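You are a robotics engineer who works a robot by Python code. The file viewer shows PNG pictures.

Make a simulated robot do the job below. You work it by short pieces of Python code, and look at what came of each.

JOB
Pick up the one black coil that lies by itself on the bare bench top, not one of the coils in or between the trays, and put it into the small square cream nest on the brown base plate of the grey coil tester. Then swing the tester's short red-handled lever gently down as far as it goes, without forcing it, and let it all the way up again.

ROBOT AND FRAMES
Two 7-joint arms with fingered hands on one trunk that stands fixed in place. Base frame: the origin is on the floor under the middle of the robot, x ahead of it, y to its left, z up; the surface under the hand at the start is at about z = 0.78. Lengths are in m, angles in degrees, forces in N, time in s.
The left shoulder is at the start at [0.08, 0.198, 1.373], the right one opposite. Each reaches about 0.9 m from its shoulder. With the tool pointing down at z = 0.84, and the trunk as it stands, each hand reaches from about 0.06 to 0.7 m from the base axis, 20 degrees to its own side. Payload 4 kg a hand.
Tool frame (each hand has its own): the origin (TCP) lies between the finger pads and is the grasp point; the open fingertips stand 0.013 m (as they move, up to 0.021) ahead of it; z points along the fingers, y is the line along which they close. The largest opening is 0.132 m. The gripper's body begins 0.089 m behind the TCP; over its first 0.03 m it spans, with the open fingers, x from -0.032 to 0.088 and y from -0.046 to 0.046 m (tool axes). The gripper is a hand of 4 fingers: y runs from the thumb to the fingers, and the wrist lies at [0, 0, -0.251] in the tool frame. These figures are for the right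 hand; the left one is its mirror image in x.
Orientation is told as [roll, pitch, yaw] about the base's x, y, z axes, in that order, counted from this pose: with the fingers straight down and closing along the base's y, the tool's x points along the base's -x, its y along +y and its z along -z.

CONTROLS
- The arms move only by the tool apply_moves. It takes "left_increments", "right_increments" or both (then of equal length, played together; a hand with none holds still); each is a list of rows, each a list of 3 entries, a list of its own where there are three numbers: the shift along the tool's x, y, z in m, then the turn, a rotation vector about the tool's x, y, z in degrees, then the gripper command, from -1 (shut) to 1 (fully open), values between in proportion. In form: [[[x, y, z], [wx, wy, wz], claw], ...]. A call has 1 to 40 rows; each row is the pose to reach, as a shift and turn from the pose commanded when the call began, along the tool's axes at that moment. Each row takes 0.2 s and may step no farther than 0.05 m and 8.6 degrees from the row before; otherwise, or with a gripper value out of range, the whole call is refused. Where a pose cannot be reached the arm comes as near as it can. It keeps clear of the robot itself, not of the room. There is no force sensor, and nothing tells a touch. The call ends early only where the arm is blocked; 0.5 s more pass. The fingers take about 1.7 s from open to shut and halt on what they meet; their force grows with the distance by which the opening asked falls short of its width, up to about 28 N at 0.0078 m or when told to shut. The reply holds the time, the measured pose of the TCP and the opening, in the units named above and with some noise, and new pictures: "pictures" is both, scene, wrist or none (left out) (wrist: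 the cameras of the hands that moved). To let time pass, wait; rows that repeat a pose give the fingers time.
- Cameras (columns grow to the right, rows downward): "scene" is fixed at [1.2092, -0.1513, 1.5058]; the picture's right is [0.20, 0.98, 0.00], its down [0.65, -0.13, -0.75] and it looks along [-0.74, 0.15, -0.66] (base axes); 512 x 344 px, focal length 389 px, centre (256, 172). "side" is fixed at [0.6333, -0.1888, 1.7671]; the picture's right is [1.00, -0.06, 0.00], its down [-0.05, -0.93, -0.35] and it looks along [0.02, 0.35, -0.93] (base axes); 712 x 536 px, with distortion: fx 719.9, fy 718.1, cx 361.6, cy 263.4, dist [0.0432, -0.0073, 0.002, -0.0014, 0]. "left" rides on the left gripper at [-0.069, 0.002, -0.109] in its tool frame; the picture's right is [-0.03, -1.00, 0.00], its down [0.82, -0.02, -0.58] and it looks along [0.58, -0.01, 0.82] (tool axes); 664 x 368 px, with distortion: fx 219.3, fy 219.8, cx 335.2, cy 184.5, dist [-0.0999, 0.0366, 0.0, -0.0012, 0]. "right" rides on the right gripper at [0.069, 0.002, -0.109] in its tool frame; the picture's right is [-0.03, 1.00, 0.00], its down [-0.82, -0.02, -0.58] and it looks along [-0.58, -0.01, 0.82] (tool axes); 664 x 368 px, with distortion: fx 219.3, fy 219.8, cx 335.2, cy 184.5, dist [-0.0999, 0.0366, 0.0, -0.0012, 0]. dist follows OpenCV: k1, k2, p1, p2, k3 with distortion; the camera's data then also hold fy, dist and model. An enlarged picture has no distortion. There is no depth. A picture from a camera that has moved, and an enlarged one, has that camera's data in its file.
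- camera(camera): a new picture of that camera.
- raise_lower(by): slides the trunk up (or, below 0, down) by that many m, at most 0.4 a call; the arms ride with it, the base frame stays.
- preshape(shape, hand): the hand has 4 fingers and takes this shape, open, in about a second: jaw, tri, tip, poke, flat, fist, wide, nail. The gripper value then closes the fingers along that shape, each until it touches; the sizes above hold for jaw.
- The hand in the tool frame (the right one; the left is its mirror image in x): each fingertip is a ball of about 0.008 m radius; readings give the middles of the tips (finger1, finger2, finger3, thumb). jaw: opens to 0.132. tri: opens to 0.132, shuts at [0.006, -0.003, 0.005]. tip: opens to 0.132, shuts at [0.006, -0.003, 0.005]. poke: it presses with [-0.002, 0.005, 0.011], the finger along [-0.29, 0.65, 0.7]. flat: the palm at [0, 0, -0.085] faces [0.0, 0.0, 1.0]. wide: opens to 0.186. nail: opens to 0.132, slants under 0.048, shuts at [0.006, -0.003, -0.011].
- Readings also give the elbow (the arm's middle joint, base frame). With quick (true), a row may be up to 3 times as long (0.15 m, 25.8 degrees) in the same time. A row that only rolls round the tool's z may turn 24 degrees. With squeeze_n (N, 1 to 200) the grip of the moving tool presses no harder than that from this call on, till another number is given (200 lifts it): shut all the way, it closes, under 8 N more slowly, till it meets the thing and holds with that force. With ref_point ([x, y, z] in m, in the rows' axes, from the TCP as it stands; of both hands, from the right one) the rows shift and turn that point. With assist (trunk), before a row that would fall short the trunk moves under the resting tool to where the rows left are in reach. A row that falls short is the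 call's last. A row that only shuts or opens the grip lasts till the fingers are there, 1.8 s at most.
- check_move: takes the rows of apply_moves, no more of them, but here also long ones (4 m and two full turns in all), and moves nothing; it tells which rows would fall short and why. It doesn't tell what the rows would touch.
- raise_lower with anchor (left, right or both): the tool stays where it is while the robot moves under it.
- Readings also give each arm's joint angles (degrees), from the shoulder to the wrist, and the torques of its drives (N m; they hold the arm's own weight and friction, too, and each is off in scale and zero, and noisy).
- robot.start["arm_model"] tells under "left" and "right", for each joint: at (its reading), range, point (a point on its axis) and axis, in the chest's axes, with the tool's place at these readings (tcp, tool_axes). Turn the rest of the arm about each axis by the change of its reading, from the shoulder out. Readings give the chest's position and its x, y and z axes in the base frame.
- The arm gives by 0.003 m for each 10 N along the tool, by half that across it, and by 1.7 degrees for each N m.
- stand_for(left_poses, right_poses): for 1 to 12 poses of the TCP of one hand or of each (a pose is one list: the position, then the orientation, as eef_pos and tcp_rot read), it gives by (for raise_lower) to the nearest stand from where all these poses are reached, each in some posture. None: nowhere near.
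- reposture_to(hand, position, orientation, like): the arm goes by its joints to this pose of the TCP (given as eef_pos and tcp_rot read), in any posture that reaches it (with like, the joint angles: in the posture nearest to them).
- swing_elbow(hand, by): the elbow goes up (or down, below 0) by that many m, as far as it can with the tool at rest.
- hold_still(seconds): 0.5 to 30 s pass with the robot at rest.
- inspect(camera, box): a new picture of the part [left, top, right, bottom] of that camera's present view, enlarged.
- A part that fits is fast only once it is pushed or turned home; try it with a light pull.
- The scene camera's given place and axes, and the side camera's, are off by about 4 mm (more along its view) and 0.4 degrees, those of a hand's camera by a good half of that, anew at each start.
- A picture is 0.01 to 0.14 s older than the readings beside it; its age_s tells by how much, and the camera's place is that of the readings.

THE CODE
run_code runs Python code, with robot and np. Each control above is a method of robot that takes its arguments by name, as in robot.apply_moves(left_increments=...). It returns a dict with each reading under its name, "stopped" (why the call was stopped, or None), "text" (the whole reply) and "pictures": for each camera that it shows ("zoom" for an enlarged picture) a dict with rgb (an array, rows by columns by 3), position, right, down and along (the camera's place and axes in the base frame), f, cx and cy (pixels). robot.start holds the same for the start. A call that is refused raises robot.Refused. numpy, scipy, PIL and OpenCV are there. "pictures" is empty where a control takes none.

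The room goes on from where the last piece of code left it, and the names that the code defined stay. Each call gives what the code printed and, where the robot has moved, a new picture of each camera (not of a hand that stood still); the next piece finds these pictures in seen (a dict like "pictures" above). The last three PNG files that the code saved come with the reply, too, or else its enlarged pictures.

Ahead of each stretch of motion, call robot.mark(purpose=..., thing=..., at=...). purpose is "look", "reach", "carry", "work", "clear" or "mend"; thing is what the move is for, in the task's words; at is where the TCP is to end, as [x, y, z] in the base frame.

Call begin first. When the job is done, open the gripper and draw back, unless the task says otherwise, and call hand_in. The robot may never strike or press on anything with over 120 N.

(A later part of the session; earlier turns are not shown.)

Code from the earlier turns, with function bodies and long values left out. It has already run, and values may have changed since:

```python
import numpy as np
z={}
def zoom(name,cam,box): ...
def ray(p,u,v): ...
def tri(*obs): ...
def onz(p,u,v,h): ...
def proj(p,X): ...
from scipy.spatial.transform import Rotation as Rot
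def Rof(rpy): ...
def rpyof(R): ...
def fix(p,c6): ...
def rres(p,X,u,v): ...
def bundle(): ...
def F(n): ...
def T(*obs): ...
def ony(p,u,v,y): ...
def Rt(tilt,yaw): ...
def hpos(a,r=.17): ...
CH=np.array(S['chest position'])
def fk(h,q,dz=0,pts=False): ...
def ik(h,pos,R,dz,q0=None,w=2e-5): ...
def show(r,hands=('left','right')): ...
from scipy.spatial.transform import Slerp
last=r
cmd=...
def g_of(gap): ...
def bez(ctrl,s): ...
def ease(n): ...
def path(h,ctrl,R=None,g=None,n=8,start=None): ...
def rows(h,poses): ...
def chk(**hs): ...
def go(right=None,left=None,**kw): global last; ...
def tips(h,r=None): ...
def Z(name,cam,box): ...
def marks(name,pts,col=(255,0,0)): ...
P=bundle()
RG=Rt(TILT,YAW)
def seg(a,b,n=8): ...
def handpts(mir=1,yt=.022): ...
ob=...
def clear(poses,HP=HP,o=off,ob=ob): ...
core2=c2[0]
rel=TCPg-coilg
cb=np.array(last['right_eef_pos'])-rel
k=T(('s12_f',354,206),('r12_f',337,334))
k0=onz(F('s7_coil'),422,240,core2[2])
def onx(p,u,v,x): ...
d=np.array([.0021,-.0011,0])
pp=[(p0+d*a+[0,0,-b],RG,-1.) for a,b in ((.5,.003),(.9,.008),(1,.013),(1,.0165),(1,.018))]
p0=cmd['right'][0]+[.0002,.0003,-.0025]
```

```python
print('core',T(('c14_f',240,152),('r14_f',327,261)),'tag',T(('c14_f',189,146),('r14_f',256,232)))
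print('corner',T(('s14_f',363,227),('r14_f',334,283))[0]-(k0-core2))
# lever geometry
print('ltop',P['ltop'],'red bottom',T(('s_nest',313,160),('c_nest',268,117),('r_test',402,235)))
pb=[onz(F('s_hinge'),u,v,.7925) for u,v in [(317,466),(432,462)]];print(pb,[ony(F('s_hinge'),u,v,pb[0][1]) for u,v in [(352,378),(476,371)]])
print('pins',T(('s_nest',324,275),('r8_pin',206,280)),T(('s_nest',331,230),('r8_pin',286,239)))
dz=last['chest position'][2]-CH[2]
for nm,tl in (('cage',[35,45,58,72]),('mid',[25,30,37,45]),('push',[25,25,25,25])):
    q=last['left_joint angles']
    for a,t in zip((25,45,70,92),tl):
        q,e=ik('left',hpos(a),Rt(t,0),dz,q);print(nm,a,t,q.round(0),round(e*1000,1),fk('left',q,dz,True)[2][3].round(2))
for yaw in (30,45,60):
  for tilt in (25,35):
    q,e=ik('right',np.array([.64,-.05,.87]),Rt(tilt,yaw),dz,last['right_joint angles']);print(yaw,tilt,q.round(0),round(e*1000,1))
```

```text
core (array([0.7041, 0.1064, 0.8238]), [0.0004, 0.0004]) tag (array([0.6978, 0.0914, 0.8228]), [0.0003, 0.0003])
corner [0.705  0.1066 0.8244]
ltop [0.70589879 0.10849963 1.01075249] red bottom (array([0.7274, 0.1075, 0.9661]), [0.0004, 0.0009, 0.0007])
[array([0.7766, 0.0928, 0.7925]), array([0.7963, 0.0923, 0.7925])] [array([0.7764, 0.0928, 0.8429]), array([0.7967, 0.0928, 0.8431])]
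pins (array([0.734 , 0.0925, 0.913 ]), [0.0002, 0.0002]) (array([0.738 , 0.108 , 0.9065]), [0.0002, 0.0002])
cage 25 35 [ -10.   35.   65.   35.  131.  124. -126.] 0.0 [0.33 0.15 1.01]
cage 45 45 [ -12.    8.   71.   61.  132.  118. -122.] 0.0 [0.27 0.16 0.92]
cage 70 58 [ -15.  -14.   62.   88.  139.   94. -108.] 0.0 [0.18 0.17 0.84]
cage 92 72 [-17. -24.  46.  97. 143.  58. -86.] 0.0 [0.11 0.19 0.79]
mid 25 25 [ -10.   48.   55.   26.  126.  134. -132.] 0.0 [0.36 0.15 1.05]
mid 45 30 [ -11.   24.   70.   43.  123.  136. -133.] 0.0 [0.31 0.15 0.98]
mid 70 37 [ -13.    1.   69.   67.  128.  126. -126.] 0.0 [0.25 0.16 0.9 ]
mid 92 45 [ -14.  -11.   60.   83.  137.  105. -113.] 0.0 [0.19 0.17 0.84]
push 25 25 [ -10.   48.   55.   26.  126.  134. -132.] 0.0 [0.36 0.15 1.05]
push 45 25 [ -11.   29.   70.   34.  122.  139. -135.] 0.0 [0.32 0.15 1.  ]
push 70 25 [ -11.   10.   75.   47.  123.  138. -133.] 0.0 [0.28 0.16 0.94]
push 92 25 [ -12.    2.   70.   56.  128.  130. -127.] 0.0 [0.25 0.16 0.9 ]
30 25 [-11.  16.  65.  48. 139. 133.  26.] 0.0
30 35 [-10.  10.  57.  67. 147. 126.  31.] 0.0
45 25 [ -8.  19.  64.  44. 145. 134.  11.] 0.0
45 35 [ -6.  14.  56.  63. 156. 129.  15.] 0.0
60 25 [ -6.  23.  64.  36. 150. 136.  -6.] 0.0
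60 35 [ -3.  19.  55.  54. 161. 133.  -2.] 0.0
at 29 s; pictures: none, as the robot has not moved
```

```python
piv=np.array([.7865,.1080,.839]);A0=25.2
RL=Rt(25,0);cn=np.array([.018,0,.005])
def lev(a,d=.0153,r=.171,R=RL):
    a=np.radians(a);u=np.array([-np.sin(a),0,np.cos(a)]);m=np.array([np.cos(a),0,np.sin(a)])
    return piv+r*u+d*m-R@cn
offR=np.array([-.0007,.003,-.002])
cmd['left'][0]=np.array([.5894,.2367,.8912])
N=16
RR=Rt(30,55);p0=cmd['right'][0]
pr=path('right',[p0-.085*RG[:,2],[.645,.03,.90],[.635,-.048,.857]],RR,n=N)
sl=Slerp([0,1],Rot.from_matrix([RG,RR]));w=np.clip((np.arange(1,N+1)-2)/(N-2),0,1);w=.5*w+.5*(3*w*w-2*w**3)
pr=[(p,sl(s).as_matrix(),g) for (p,_,_),s,g in zip(pr,w,np.interp(np.arange(N),[0,4,13],[g_of(.052),g_of(.052),1]))]
Lpre=lev(A0,.0153+.008)
pl=path('left',[[.61,.26,1.0],[.73,.22,1.075],Lpre-.05*RL[:,2]+[.005,.005,0],Lpre],RL,n=N)
pl=[(p,R,g) for (p,R,_),g in zip(pl,np.interp(np.arange(N),[-1,10],[1,-1]))]
ob3=dict(ob);ob3['coil']=np.array([[.7045+.013*np.cos(a),.1065+.013*np.sin(a),.82,.004] for a in np.linspace(0,6.28,16)]+[[.6978,.0914,.819,.006]])
def yt(g): return .008+.033*(g+1)
for i in range(N):
    a=clear([pr[i]],handpts(1,yt(pr[i][2])),offR,ob3);b=clear([pl[i]],handpts(-1,yt(pl[max(i-2,0)][2])),np.zeros(3),ob3)
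    H1=handpts(1,yt(pr[i][2]));H2=handpts(-1,yt(pl[max(i-2,0)][2]))
    W1=pr[i][0]+H1[:,:3]@pr[i][1].T;W2=pl[i][0]+H2[:,:3]@pl[i][1].T
    print(i,min(a.items(),key=lambda k:k[1]),min(b.items(),key=lambda k:k[1]),'hands',(np.linalg.norm(W1[:,None]-W2[None],axis=2)-H1[:,3:]-H2[None,:,3]).min().round(3),pl[i][0].round(3))
chk(right=pr,left=pl)
```

```text
0 ('coil', (0.006, 0)) ('lever', (0.099, 0)) hands 0.011 [0.593 0.24  0.907]
1 ('coil', (0.008, 0)) ('lever', (0.087, 0)) hands 0.013 [0.6   0.242 0.926]
2 ('coil', (0.016, 0)) ('lever', (0.072, 0)) hands 0.014 [0.61  0.242 0.948]
3 ('coil', (0.025, 0)) ('lever', (0.06, 0)) hands 0.029 [0.624 0.24  0.97 ]
4 ('coil', (0.034, 0)) ('lever', (0.05, 0)) hands 0.041 [0.64  0.235 0.991]
5 ('pins', (0.041, 0)) ('lever', (0.04, 0)) hands 0.055 [0.658 0.225 1.01 ]
6 ('pins', (0.05, 0)) ('lever', (0.034, 0)) hands 0.074 [0.676 0.213 1.026]
7 ('pins', (0.062, 0)) ('lever', (0.034, 0)) hands 0.093 [0.693 0.197 1.038]
8 ('coil', (0.072, 0)) ('lever', (0.029, 0)) hands 0.109 [0.708 0.18  1.045]
9 ('coil', (0.08, 0)) ('lever', (0.02, 0)) hands 0.122 [0.72  0.163 1.048]
10 ('coil', (0.088, 0)) ('lever', (0.013, 0)) hands 0.132 [0.729 0.146 1.047]
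11 ('box', (0.093, 0)) ('lever', (0.008, 0)) hands 0.141 [0.735 0.132 1.043]
12 ('box', (0.098, 0)) ('lever', (0.006, 0)) hands 0.15 [0.74  0.121 1.037]
13 ('box', (0.103, 0)) ('lever', (0.006, 0)) hands 0.155 [0.744 0.114 1.03 ]
14 ('box', (0.108, 0)) ('lever', (0.006, 0)) hands 0.16 [0.747 0.11  1.022]
15 ('box', (0.113, 0)) ('lever', (0.006, 0)) hands 0.166 [0.749 0.108 1.016]
every row is in reach
left fingertips at the last pose, as now bent (base frame): [[0.767, 0.181, 1.02], [0.734, 0.181, 1.005], [0.734, 0.033, 1.005], [0.767, 0.033, 1.02]]
right fingertips at the last pose, as now bent (base frame): [[0.599, -0.036, 0.842], [0.617, -0.011, 0.86], [0.673, -0.05, 0.86], [0.655, -0.076, 0.842]]
at 29 s; pictures: scene, side
```

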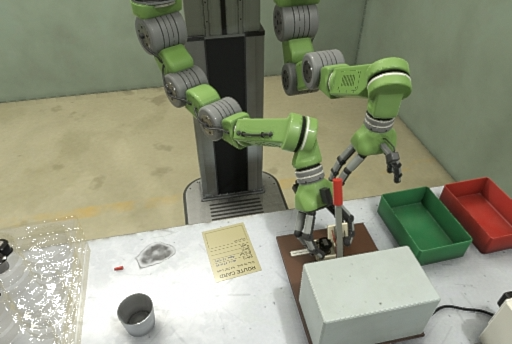

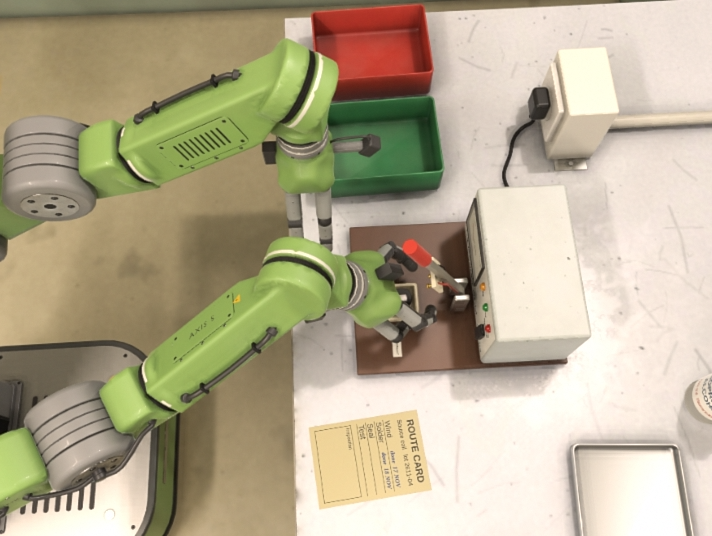

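```python
pl=path('left',[[.60,.32,1.0],[.745,.22,1.085],Lpre-.06*RL[:,2]+[.008,0,.003],Lpre],RL,n=N)
pl=[(p,R,g) for (p,R,_),g in zip(pl,np.interp(np.arange(N),[-1,8],[1,-1]))]
pr=path('right',[p0-.07*RG[:,2]+[0.008,-.003,.008],[.655,.02,.90],[.635,-.048,.857]],RR,n=N)
pr=[(p,sl(s).as_matrix(),g) for (p,_,_),s,g in zip(pr,w,np.interp(np.arange(N),[0,4,13],[g_of(.052),g_of(.052),1]))]
for i in range(N):
    H1=handpts(1,yt(pr[i][2]));H2=handpts(-1,yt(pl[i-2][2] if i>1 else 1))
    a=clear([pr[i]],H1,offR,ob3);b=clear([pl[i]],H2,np.zeros(3),ob3)
    W1=pr[i][0]+offR+H1[:,:3]@pr[i][1].T;W2=pl[i][0]+H2[:,:3]@pl[i][1].T
    print(i,min(a.items(),key=lambda k:k[1]),min(b.items(),key=lambda k:k[1]),'hands',(np.linalg.norm(W1[:,None]-W2[None],axis=2)-H1[:,3:]-H2[None,:,3]).min().round(3),pl[i][0].round(3))
print(robot.check_move(right_increments=rows('right',pr),left_increments=rows('left',pl))['text'])
```

```text
0 ('coil', (0.005, 0)) ('lever', (0.101, 0)) hands 0.011 [0.592 0.248 0.907]
1 ('coil', (0.007, 0)) ('lever', (0.092, 0)) hands 0.02 [0.598 0.257 0.927]
2 ('coil', (0.011, 0)) ('lever', (0.085, 0)) hands 0.036 [0.608 0.264 0.949]
3 ('coil', (0.019, 0)) ('lever', (0.079, 0)) hands 0.054 [0.622 0.265 0.971]
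4 ('coil', (0.027, 0)) ('lever', (0.073, 0)) hands 0.069 [0.64  0.259 0.994]
5 ('coil', (0.038, 0)) ('lever', (0.065, 0)) hands 0.082 [0.659 0.248 1.014]
6 ('coil', (0.049, 0)) ('lever', (0.058, 0)) hands 0.096 [0.678 0.231 1.031]
7 ('coil', (0.059, 0)) ('lever', (0.054, 0)) hands 0.111 [0.696 0.211 1.044]
8 ('coil', (0.067, 0)) ('lever', (0.045, 0)) hands 0.125 [0.711 0.189 1.052]
9 ('coil', (0.075, 0)) ('lever', (0.036, 0)) hands 0.136 [0.723 0.167 1.056]
10 ('box', (0.084, 0)) ('lever', (0.028, 0)) hands 0.145 [0.731 0.148 1.055]
11 ('box', (0.09, 0)) ('lever', (0.017, 0)) hands 0.148 [0.737 0.131 1.05 ]
12 ('box', (0.096, 0)) ('lever', (0.01, 0)) hands 0.151 [0.741 0.12  1.042]
13 ('box', (0.102, 0)) ('lever', (0.007, 0)) hands 0.155 [0.744 0.112 1.033]
14 ('box', (0.108, 0)) ('lever', (0.007, 0)) hands 0.159 [0.747 0.109 1.024]
15 ('box', (0.113, 0)) ('lever', (0.006, 0)) hands 0.165 [0.749 0.108 1.016]
every row is in reach
left fingertips at the last pose, as now bent (base frame): [[0.767, 0.181, 1.02], [0.734, 0.181, 1.005], [0.734, 0.033, 1.005], [0.767, 0.033, 1.02]]
right fingertips at the last pose, as now bent (base frame): [[0.599, -0.036, 0.842], [0.617, -0.011, 0.86], [0.673, -0.05, 0.86], [0.655, -0.076, 0.842]]
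at 29 s; pictures: scene, side
```

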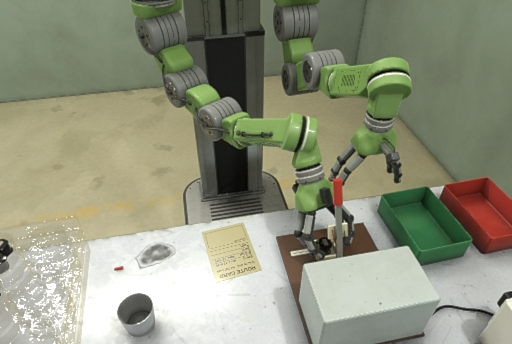

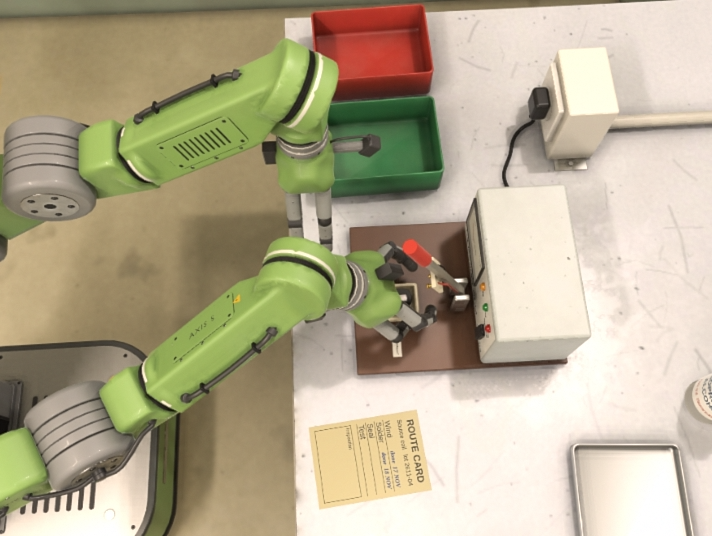

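```python
robot.mark(purpose='reach',thing='the red-handled lever (right hand draws back from the nest)',at=[float(x) for x in Lpre])
r=go(right=pr,left=pl,pictures='both')
tl=tips('left');print(tl.round(4),'near mid',((tl[1]+tl[2])/2).round(4))
Z('c15','scene',[300,150,380,220]);Z('l15','left',[255,100,415,260]);Z('r15','right',[260,150,420,270])
```

```text
right err mm [-2.1  1.5 -1.3] deg [-0.2   0.24 -0.05]
left err mm [-0.1 -2.   0.9] deg [-0.18 -0.    0.12]
t 33.7 stopped None chest [0.0045, -0.0006, 1.094]
right [0.6329, -0.0465, 0.8557] [0.1, -29.7, 54.9] gap 0.1317 tip
  tips [[0.0177, 0.0739, 0.0063], [-0.0181, 0.0747, 0.0059], [-0.0178, -0.0744, 0.0065], [0.0194, -0.073, 0.0063]]
  q [-5.8, 16.4, 56.2, 55.2, 153.1, 134.3, 1.7] tau [-0.77, 14.18, 12.42, 6.17, 0.27, -0.1, -0.15]
left [0.7489, 0.106, 1.0167] [-0.2, -25.0, 0.2] gap 0.0 jaw
  tips [[-0.0178, 0.0029, 0.0042], [0.0179, 0.0047, 0.0054], [0.0178, -0.0042, 0.005], [-0.0187, -0.0057, 0.0036]]
  q [-9.2, 64.0, 29.9, 38.4, 124.0, 137.2, -134.6] tau [0.16, 27.95, 7.78, 6.06, 0.13, -0.56, -0.75]
[[0.7668 0.1089 1.0204]
 [0.7349 0.1106 1.0042]
 [0.7349 0.1017 1.0047]
 [0.7674 0.1004 1.0214]] near mid [0.7349 0.1062 1.0044]
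at 34 s; pictures: scene, right, left, side, c15.png, l15.png, r15.png
```

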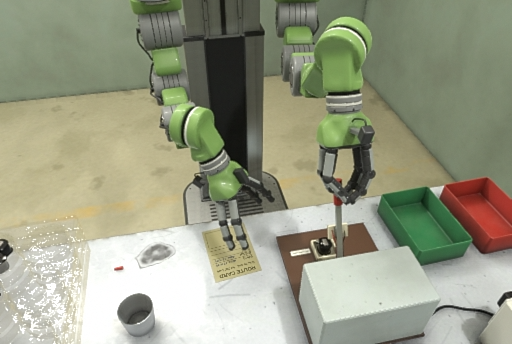

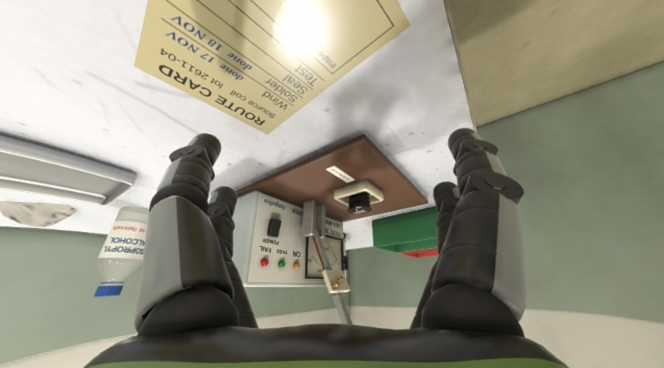

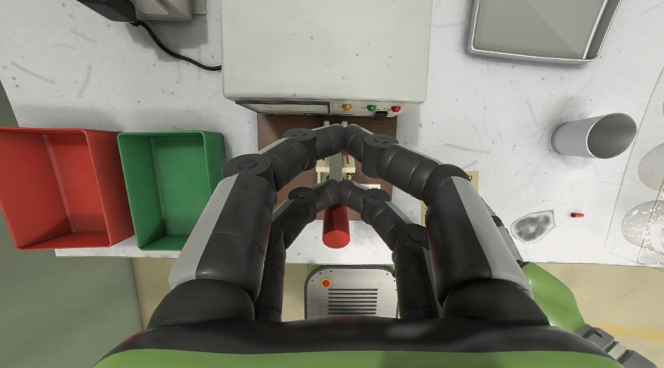

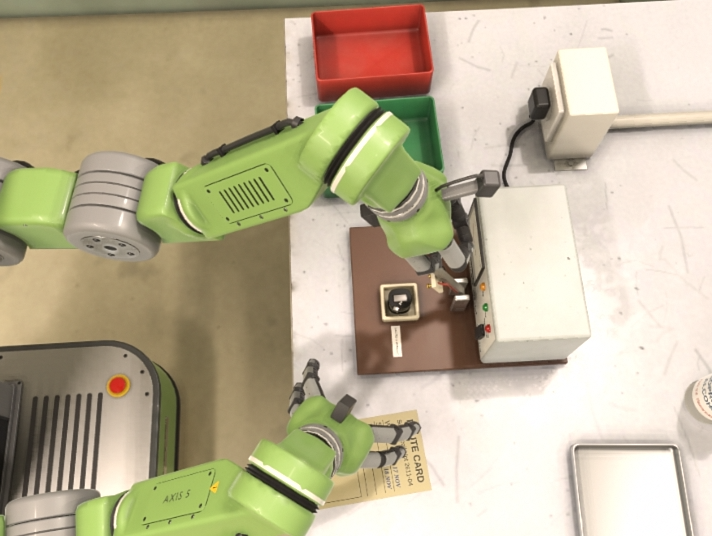

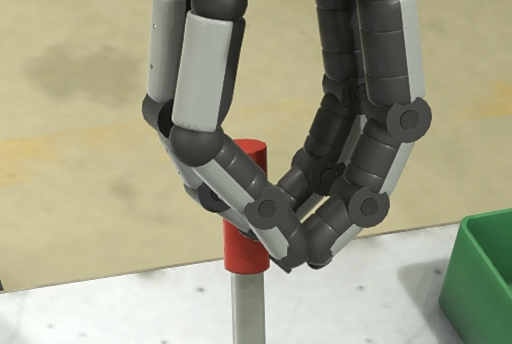

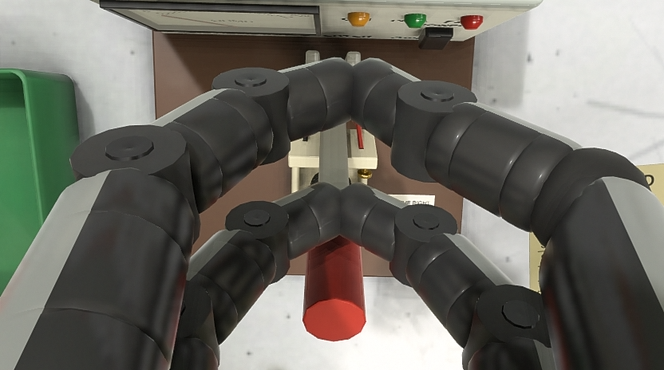

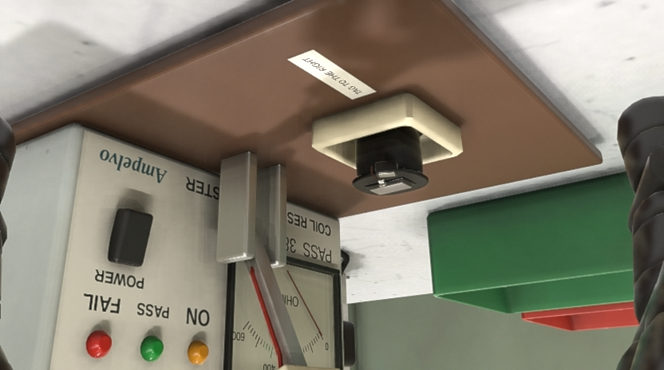

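```python
offL=np.array([-.0001,-.0012,.0005])
def levc(a): return lev(a)-offL
n=19;t=np.arange(1,n+1)/n;s=.35*t+.65*(3*t*t-2*t**3)
ang=22.5+(82-22.5)*s;print(ang.round(1))
pl=[(levc(a),RL,-1.) for a in ang]
robot.mark(purpose='work',thing='the red-handled lever, gently down',at=[float(x) for x in lev(90)])
r=go(left=pl,pictures='both')
tl=tips('left');print(tl.round(4),'near mid',((tl[1]+tl[2])/2).round(4))
Z('l16','left',[255,100,415,260]);Z('r16','right',[290,165,460,275]);Z('r16b','right',[325,180,400,245])
```

```text
[23.9 25.9 28.4 31.3 34.6 38.2 42.1 46.1 50.2 54.3 58.4 62.4 66.3 69.9 73.2 76.1 78.6 80.6 82. ]
left err mm [ 0.4 -1.7  1.3] deg [-0.09 -0.    0.16]
t 37.9 stopped None chest [0.0029, -0.0001, 1.094]
left [0.634, 0.1075, 0.8909] [-0.1, -25.0, 0.2] gap 0.0 jaw
  tips [[-0.0178, 0.0029, 0.0042], [0.0179, 0.0047, 0.0054], [0.0178, -0.0042, 0.005], [-0.0187, -0.0057, 0.0036]]
  q [-11.4, 16.8, 56.7, 63.7, 114.9, 147.6, -141.4] tau [-0.39, 18.95, 7.43, 5.8, 0.2, -0.66, -0.65]
[[0.6519 0.1105 0.8946]
 [0.62   0.1121 0.8784]
 [0.62   0.1032 0.8789]
 [0.6525 0.1019 0.8955]] near mid [0.62   0.1077 0.8786]
at 38 s; pictures: scene, left, side, l16.png, r16.png, r16b.png
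```

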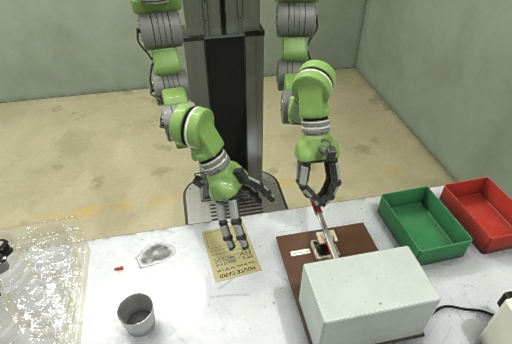

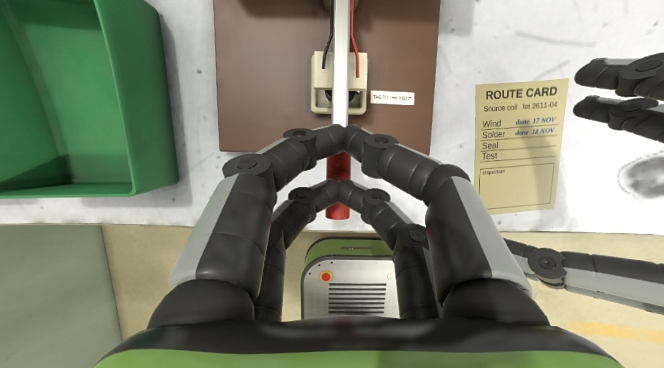

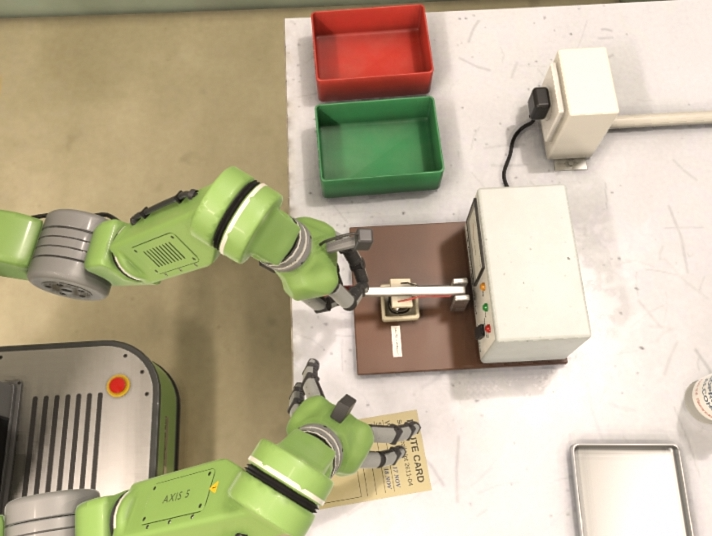

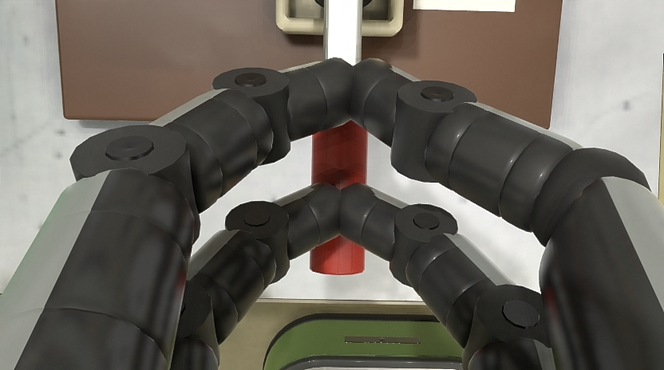

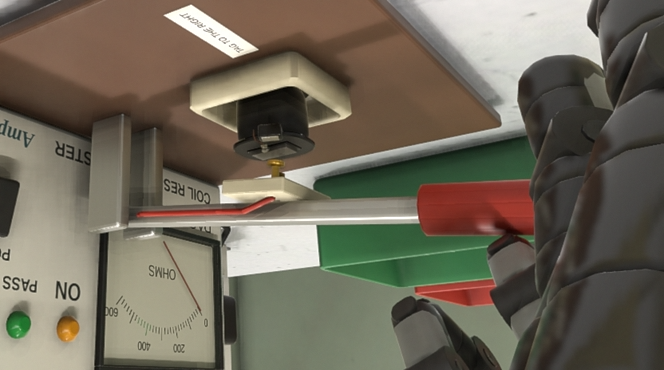

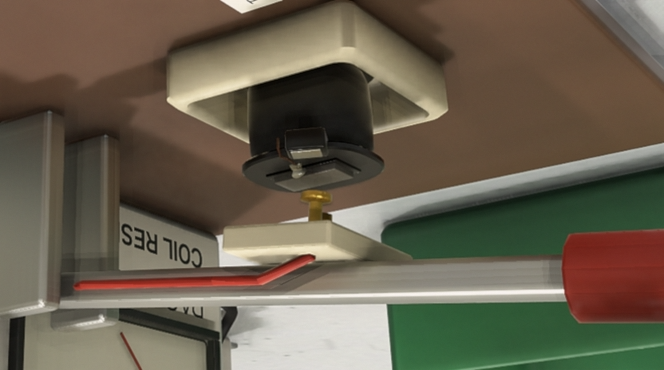

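```python
def lever_angle(name):
    Z(name,'right',[325,180,400,245]);im=z[name]['rgb'].astype(float);p=F(name)
    red=(im[...,0]-np.maximum(im[...,1],im[...,2]))>35
    res=[]
    for u in range(600,640,5):
        v=np.where(red[:,u])[0]
        # longest run
        runs=np.split(v,np.where(np.diff(v)>12)[0]+1);v=max(runs,key=len)
        X=ony(p,u,(v[0]+v[-1])/2,piv[1]);o,d=ray(p,u,(v[0]+v[-1])/2);X=o+d*(piv[1]-o[1])/d[1]
        res.append((np.degrees(np.arctan2(piv[0]-X[0],X[2]-piv[2])),X[0],X[2],len(v)))
    return np.median(res,0).round(4)
print(lever_angle('r16b'))
print('pin r',ony(F('r16b'),317,194,.0925),'tag',ony(F('r16b'),307,153,.0914),'core',ony(F('r16b'),314,175,.1065))
```

```text
[82.6457  0.6387  0.8581 89.5   ]
pin r [0.6966 0.0925 0.8337] tag [0.6979 0.0914 0.8242] core [0.705  0.1065 0.8241]
at 38 s; pictures: r16b.png
```

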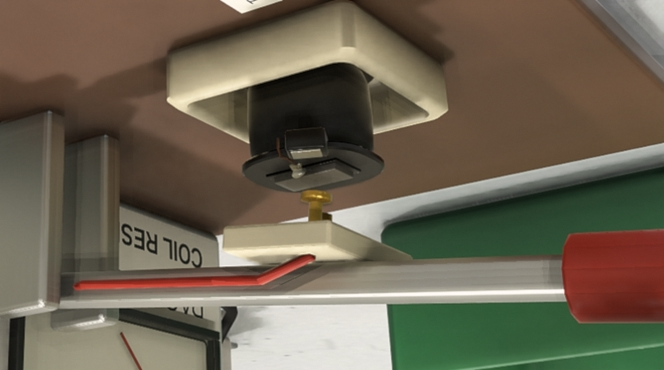

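```python
pl=[(levc(a),RL,-1.) for a in (83.0,84.3,85.5,86.5,87.2,87.6)]
r=go(left=pl)
print(lever_angle('r17b'));Z('r17','right',[250,185,400,285])
```

```text
left err mm [-1.9 -1.3  1.4] deg [-0.18 -0.    0.12]
t 39.3 stopped None chest [0.0028, -0.0001, 1.094]
left [0.6287, 0.1079, 0.8745] [-0.2, -25.0, 0.2] gap 0.0 jaw
  tips [[-0.0178, 0.0029, 0.0042], [0.0179, 0.0047, 0.0054], [0.0178, -0.0042, 0.005], [-0.0187, -0.0057, 0.0036]]
  q [-11.4, 14.5, 55.3, 66.6, 116.4, 145.8, -139.7] tau [0.23, 19.45, 7.35, 5.19, 0.14, -0.67, -0.67]
[88.4294  0.6362  0.8431 88.    ]
at 39 s; pictures: scene, left, side, r17b.png, r17.png
```

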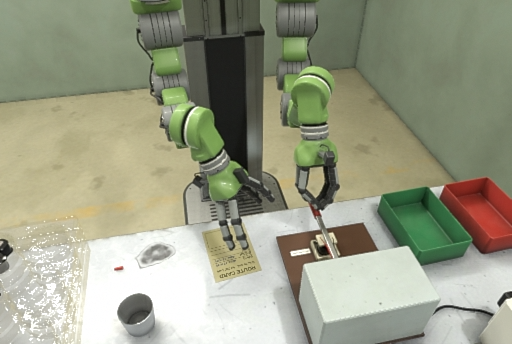

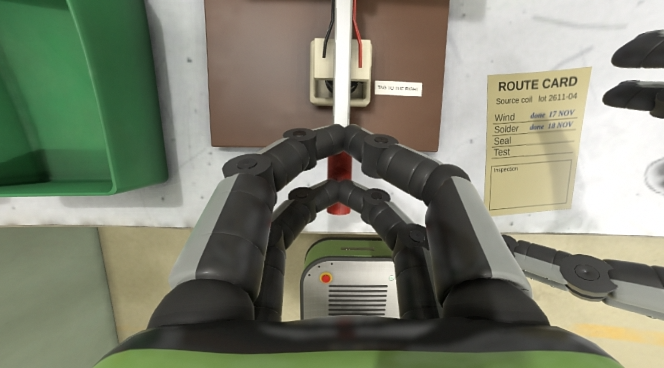

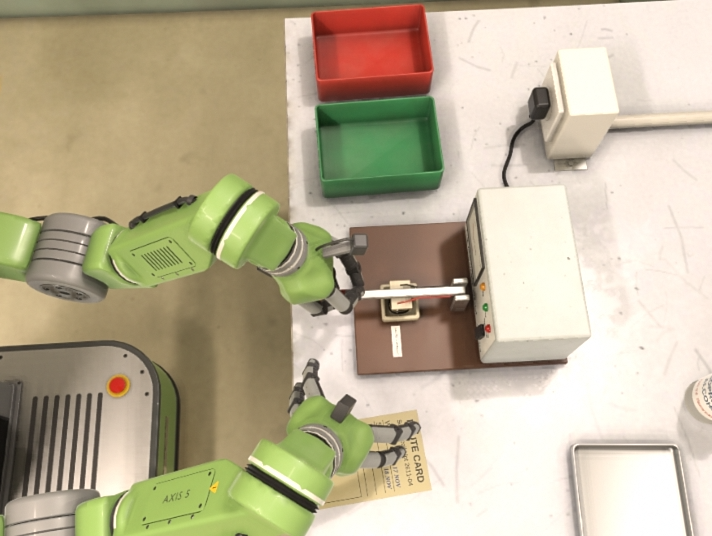

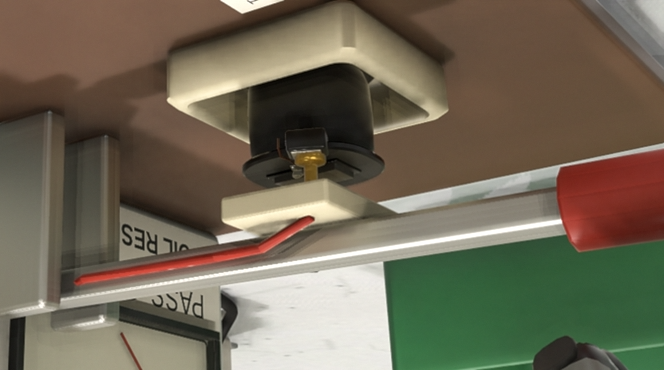

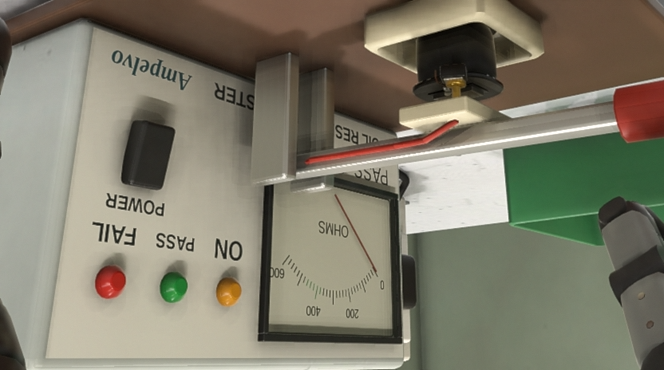

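```python
r=go(left=[(levc(a),RL,-1.) for a in (88.05,88.45)])
print(lever_angle('r18b'));Z('r18','right',[250,185,400,285]);Z('r18c','right',[345,195,380,225])
```

```text
left err mm [-2.2 -1.4  1.8] deg [-0.18  0.1   0.12]
t 40.2 stopped None chest [0.0027, -0.0002, 1.094]
left [0.6281, 0.1078, 0.8724] [-0.2, -24.9, 0.2] gap 0.0 jaw
  tips [[-0.0178, 0.0029, 0.0042], [0.0179, 0.0047, 0.0054], [0.0178, -0.0042, 0.005], [-0.0187, -0.0057, 0.0036]]
  q [-11.4, 14.4, 54.9, 66.8, 116.7, 145.5, -139.5] tau [0.35, 18.05, 7.25, 5.75, 0.17, -0.73, -0.62]
[89.0523  0.6359  0.8415 89.    ]
at 40 s; pictures: scene, side, r18b.png, r18.png, r18c.png
```

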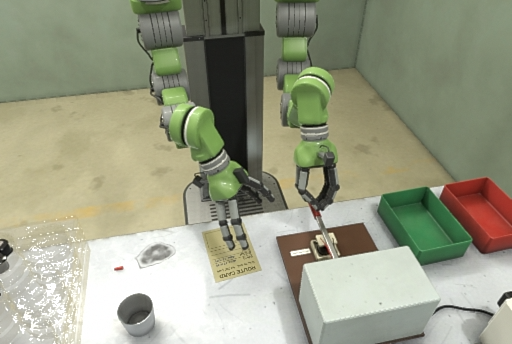

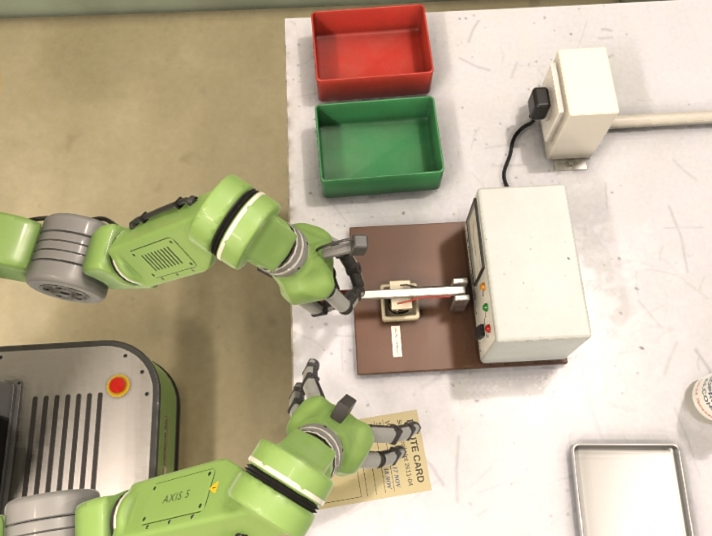

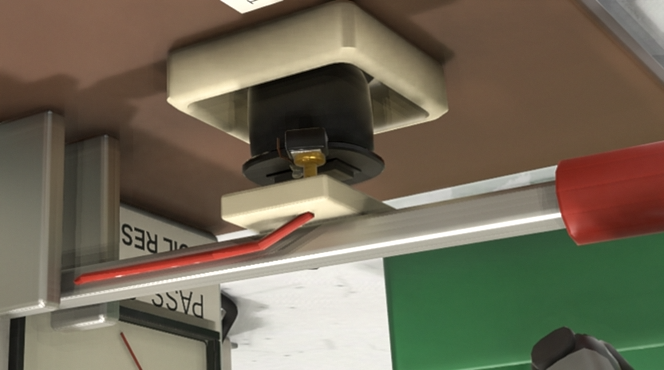

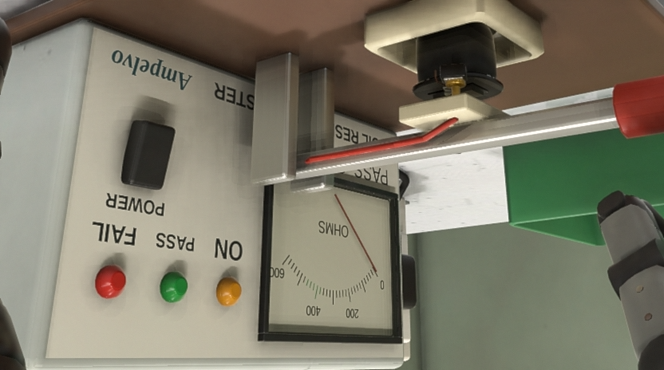

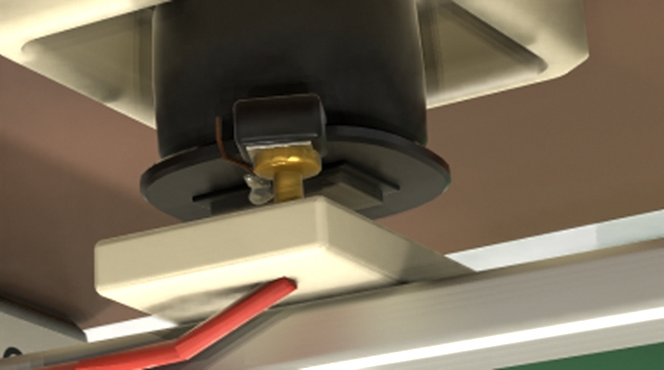

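```python
r=go(left=[(levc(a),RL,-1.) for a in (88.95,89.45)])
print(lever_angle('r19b'));Z('r19','right',[250,185,400,285]);Z('r19c','right',[345,195,380,225])
```

```text
left err mm [-0.8 -0.4  1.3] deg [-0.18  0.1   0.12]
t 41.0 stopped None chest [0.0026, -0.0002, 1.094]
left [0.6292, 0.1088, 0.8689] [-0.2, -24.9, 0.2] gap 0.0 jaw
  tips [[-0.0178, 0.0029, 0.0042], [0.0179, 0.0047, 0.0054], [0.0185, -0.0031, 0.0053], [-0.0187, -0.0057, 0.0036]]
  q [-11.4, 14.4, 54.3, 67.2, 117.2, 144.9, -139.0] tau [0.14, 18.79, 7.22, 5.18, 0.15, -0.78, -0.64]
[90.0469  0.6354  0.8389 89.    ]
at 41 s; pictures: scene, side, r19b.png, r19.png, r19c.png
```

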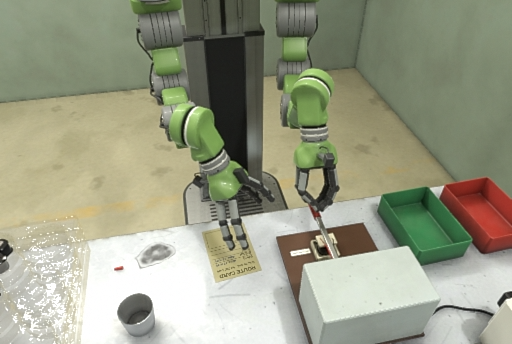

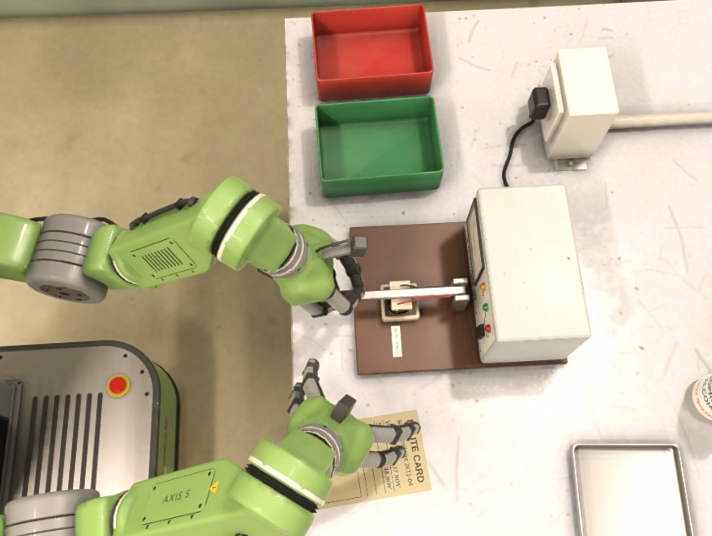

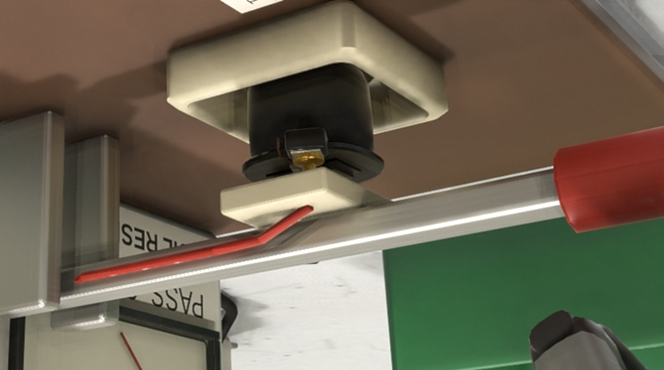

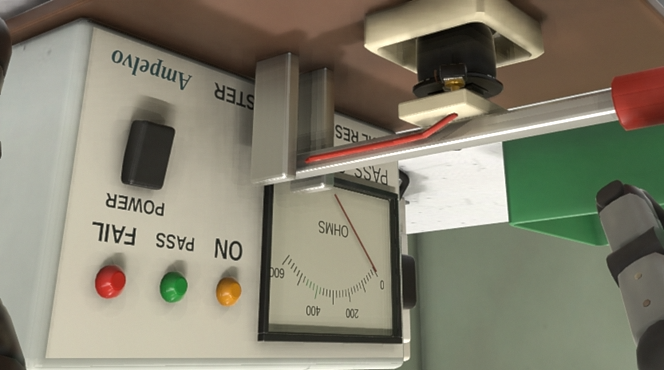

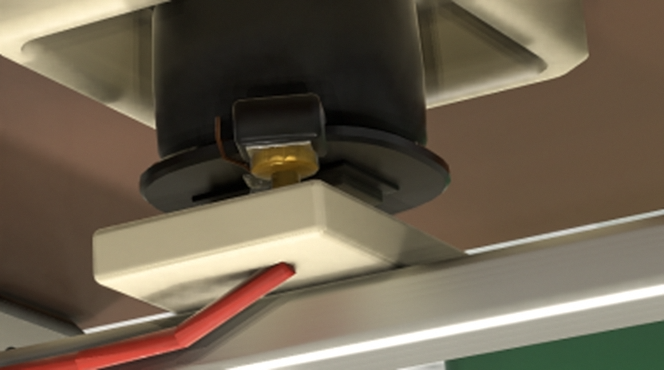

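```python
r=go(left=[(levc(a),RL,-1.) for a in (89.9,90.35)])
print(lever_angle('r20b'));Z('r20','right',[250,185,400,285]);Z('r20c','right',[345,195,380,225])
```

```text
left err mm [-1.  -1.2  1.7] deg [-0.18 -0.    0.12]
t 41.6 stopped None chest [0.0028, -0.0002, 1.094]
left [0.6287, 0.108, 0.8666] [-0.2, -25.0, 0.2] gap 0.0 jaw
  tips [[-0.0178, 0.0029, 0.0042], [0.0179, 0.0047, 0.0054], [0.0185, -0.0031, 0.0053], [-0.0187, -0.0057, 0.0036]]
  q [-11.5, 14.0, 54.2, 67.7, 117.4, 144.6, -138.7] tau [0.25, 17.38, 7.24, 5.34, 0.1, -0.5, -0.69]
[90.9098  0.6351  0.8366 87.5   ]
at 42 s; pictures: scene, side, r20b.png, r20.png, r20c.png
```

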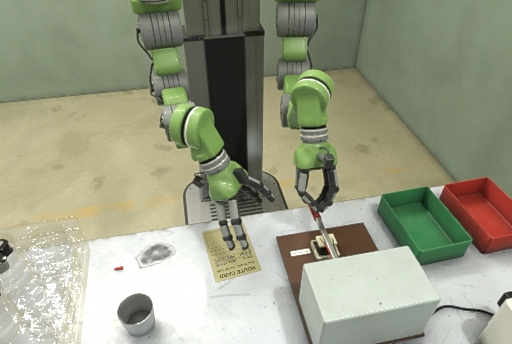

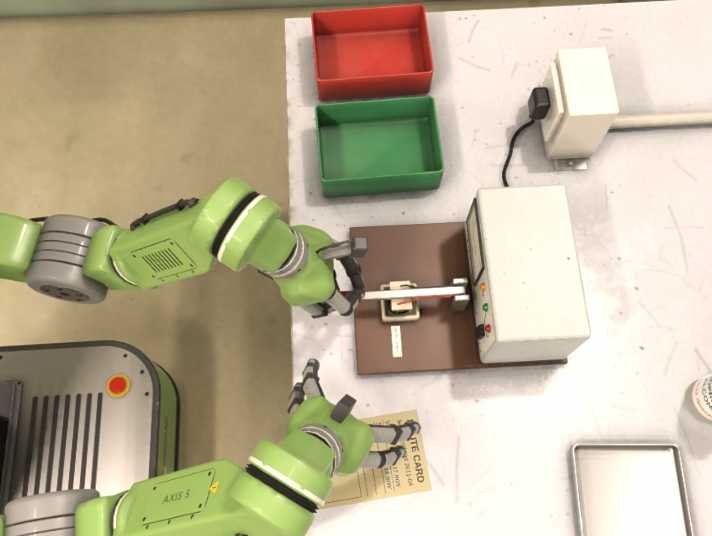

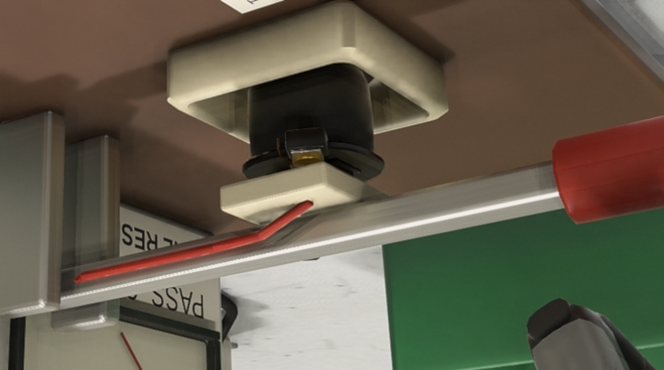

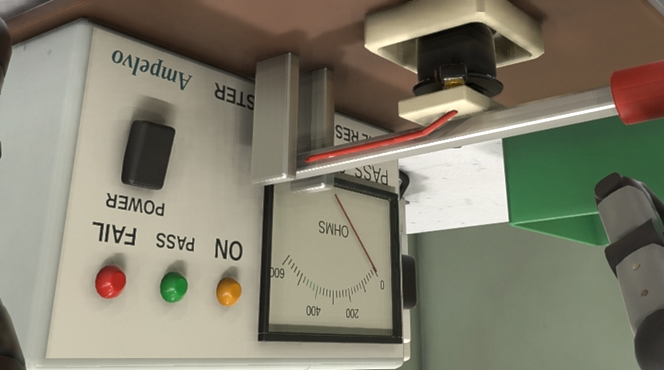

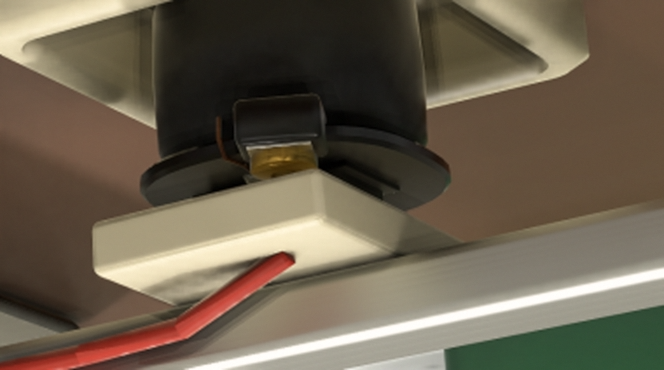

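```python
r=go(left=[(levc(a),RL,-1.) for a in (90.8,91.2)])
print(lever_angle('r21b'));Z('r21','right',[250,185,400,285]);Z('r21c','right',[345,195,380,225])
```

```text
left err mm [-0.6 -1.8  4.3] deg [-0.18  0.1   0.12]
t 42.2 stopped None chest [0.0025, -0.0003, 1.094]
left [0.6289, 0.1074, 0.8667] [-0.2, -24.9, 0.2] gap 0.0 jaw
  tips [[-0.0178, 0.0029, 0.0042], [0.0179, 0.0047, 0.0054], [0.0185, -0.0031, 0.0053], [-0.0187, -0.0057, 0.0036]]
  q [-11.5, 13.9, 53.9, 67.9, 117.7, 144.2, -138.4] tau [0.34, 14.84, 5.7, 4.24, 0.11, -0.42, -0.69]
[91.2086  0.6348  0.8358 89.    ]
at 42 s; pictures: scene, side, r21b.png, r21.png, r21c.png
```

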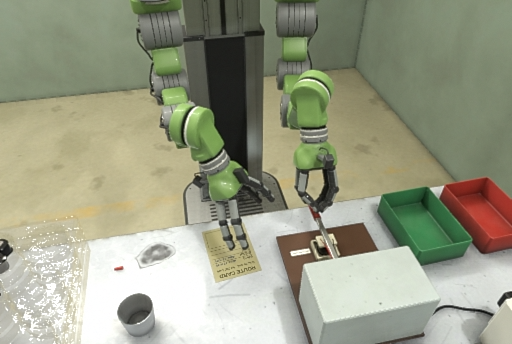

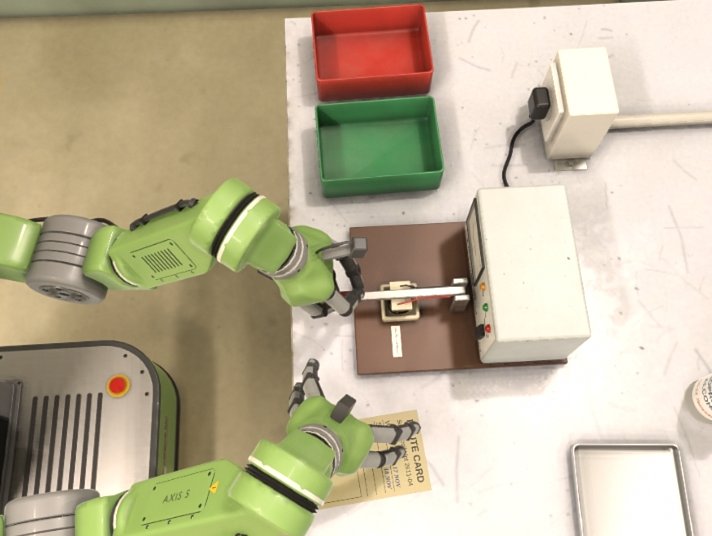

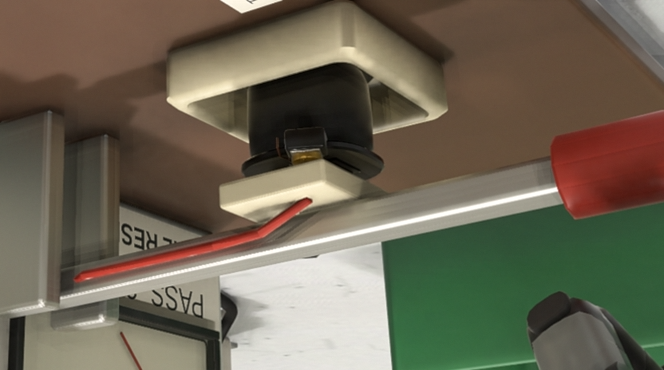

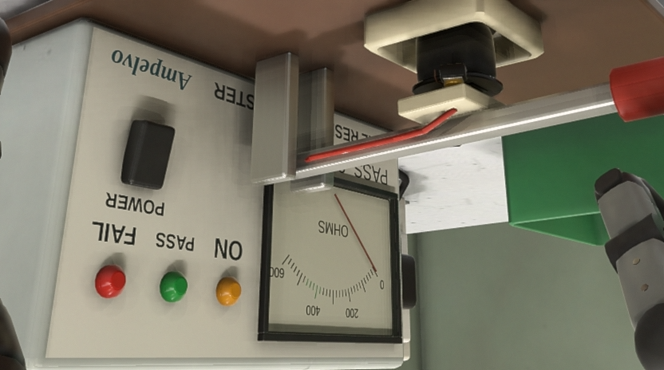

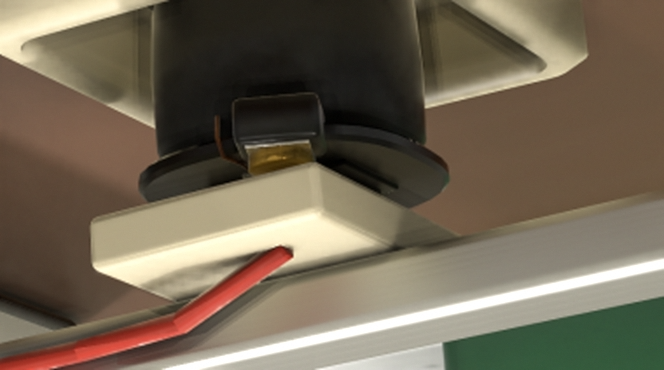

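```python
n=20;t=np.arange(1,n+1)/n;s=.3*t+.7*(3*t*t-2*t**3)
ang=91.2+(22.3-91.2)*s;print(ang.round(1))
robot.mark(purpose='work',thing='the red-handled lever, let all the way up',at=[float(x) for x in lev(22.3)])
r=go(left=[(levc(a),RL,-1.) for a in ang],pictures='both')
Z('c22','scene',[300,150,380,220]);Z('l22','left',[255,100,415,260]);Z('r22','right',[270,170,420,330])
```

```text
[89.8 87.8 85.2 82.1 78.5 74.6 70.4 66.  61.4 56.8 52.1 47.5 43.1 38.9 35.  31.4 28.3 25.7 23.7 22.3]
left err mm [-1.7 -1.4  0.3] deg [-0.   0.3  0.2]
t 46.6 stopped None chest [0.0039, -0.0006, 1.0944]
left [0.7484, 0.1078, 1.015] [0.0, -24.7, 0.2] gap 0.0 jaw
  tips [[-0.0178, 0.0029, 0.0042], [0.0179, 0.0047, 0.0054], [0.0185, -0.0031, 0.0053], [-0.0187, -0.0057, 0.0036]]
  q [-9.1, 63.4, 31.6, 36.7, 124.7, 136.3, -134.0] tau [-0.27, 28.08, 8.14, 6.45, 0.16, -0.67, -0.71]
at 47 s; pictures: scene, left, side, c22.png, l22.png, r22.png
```

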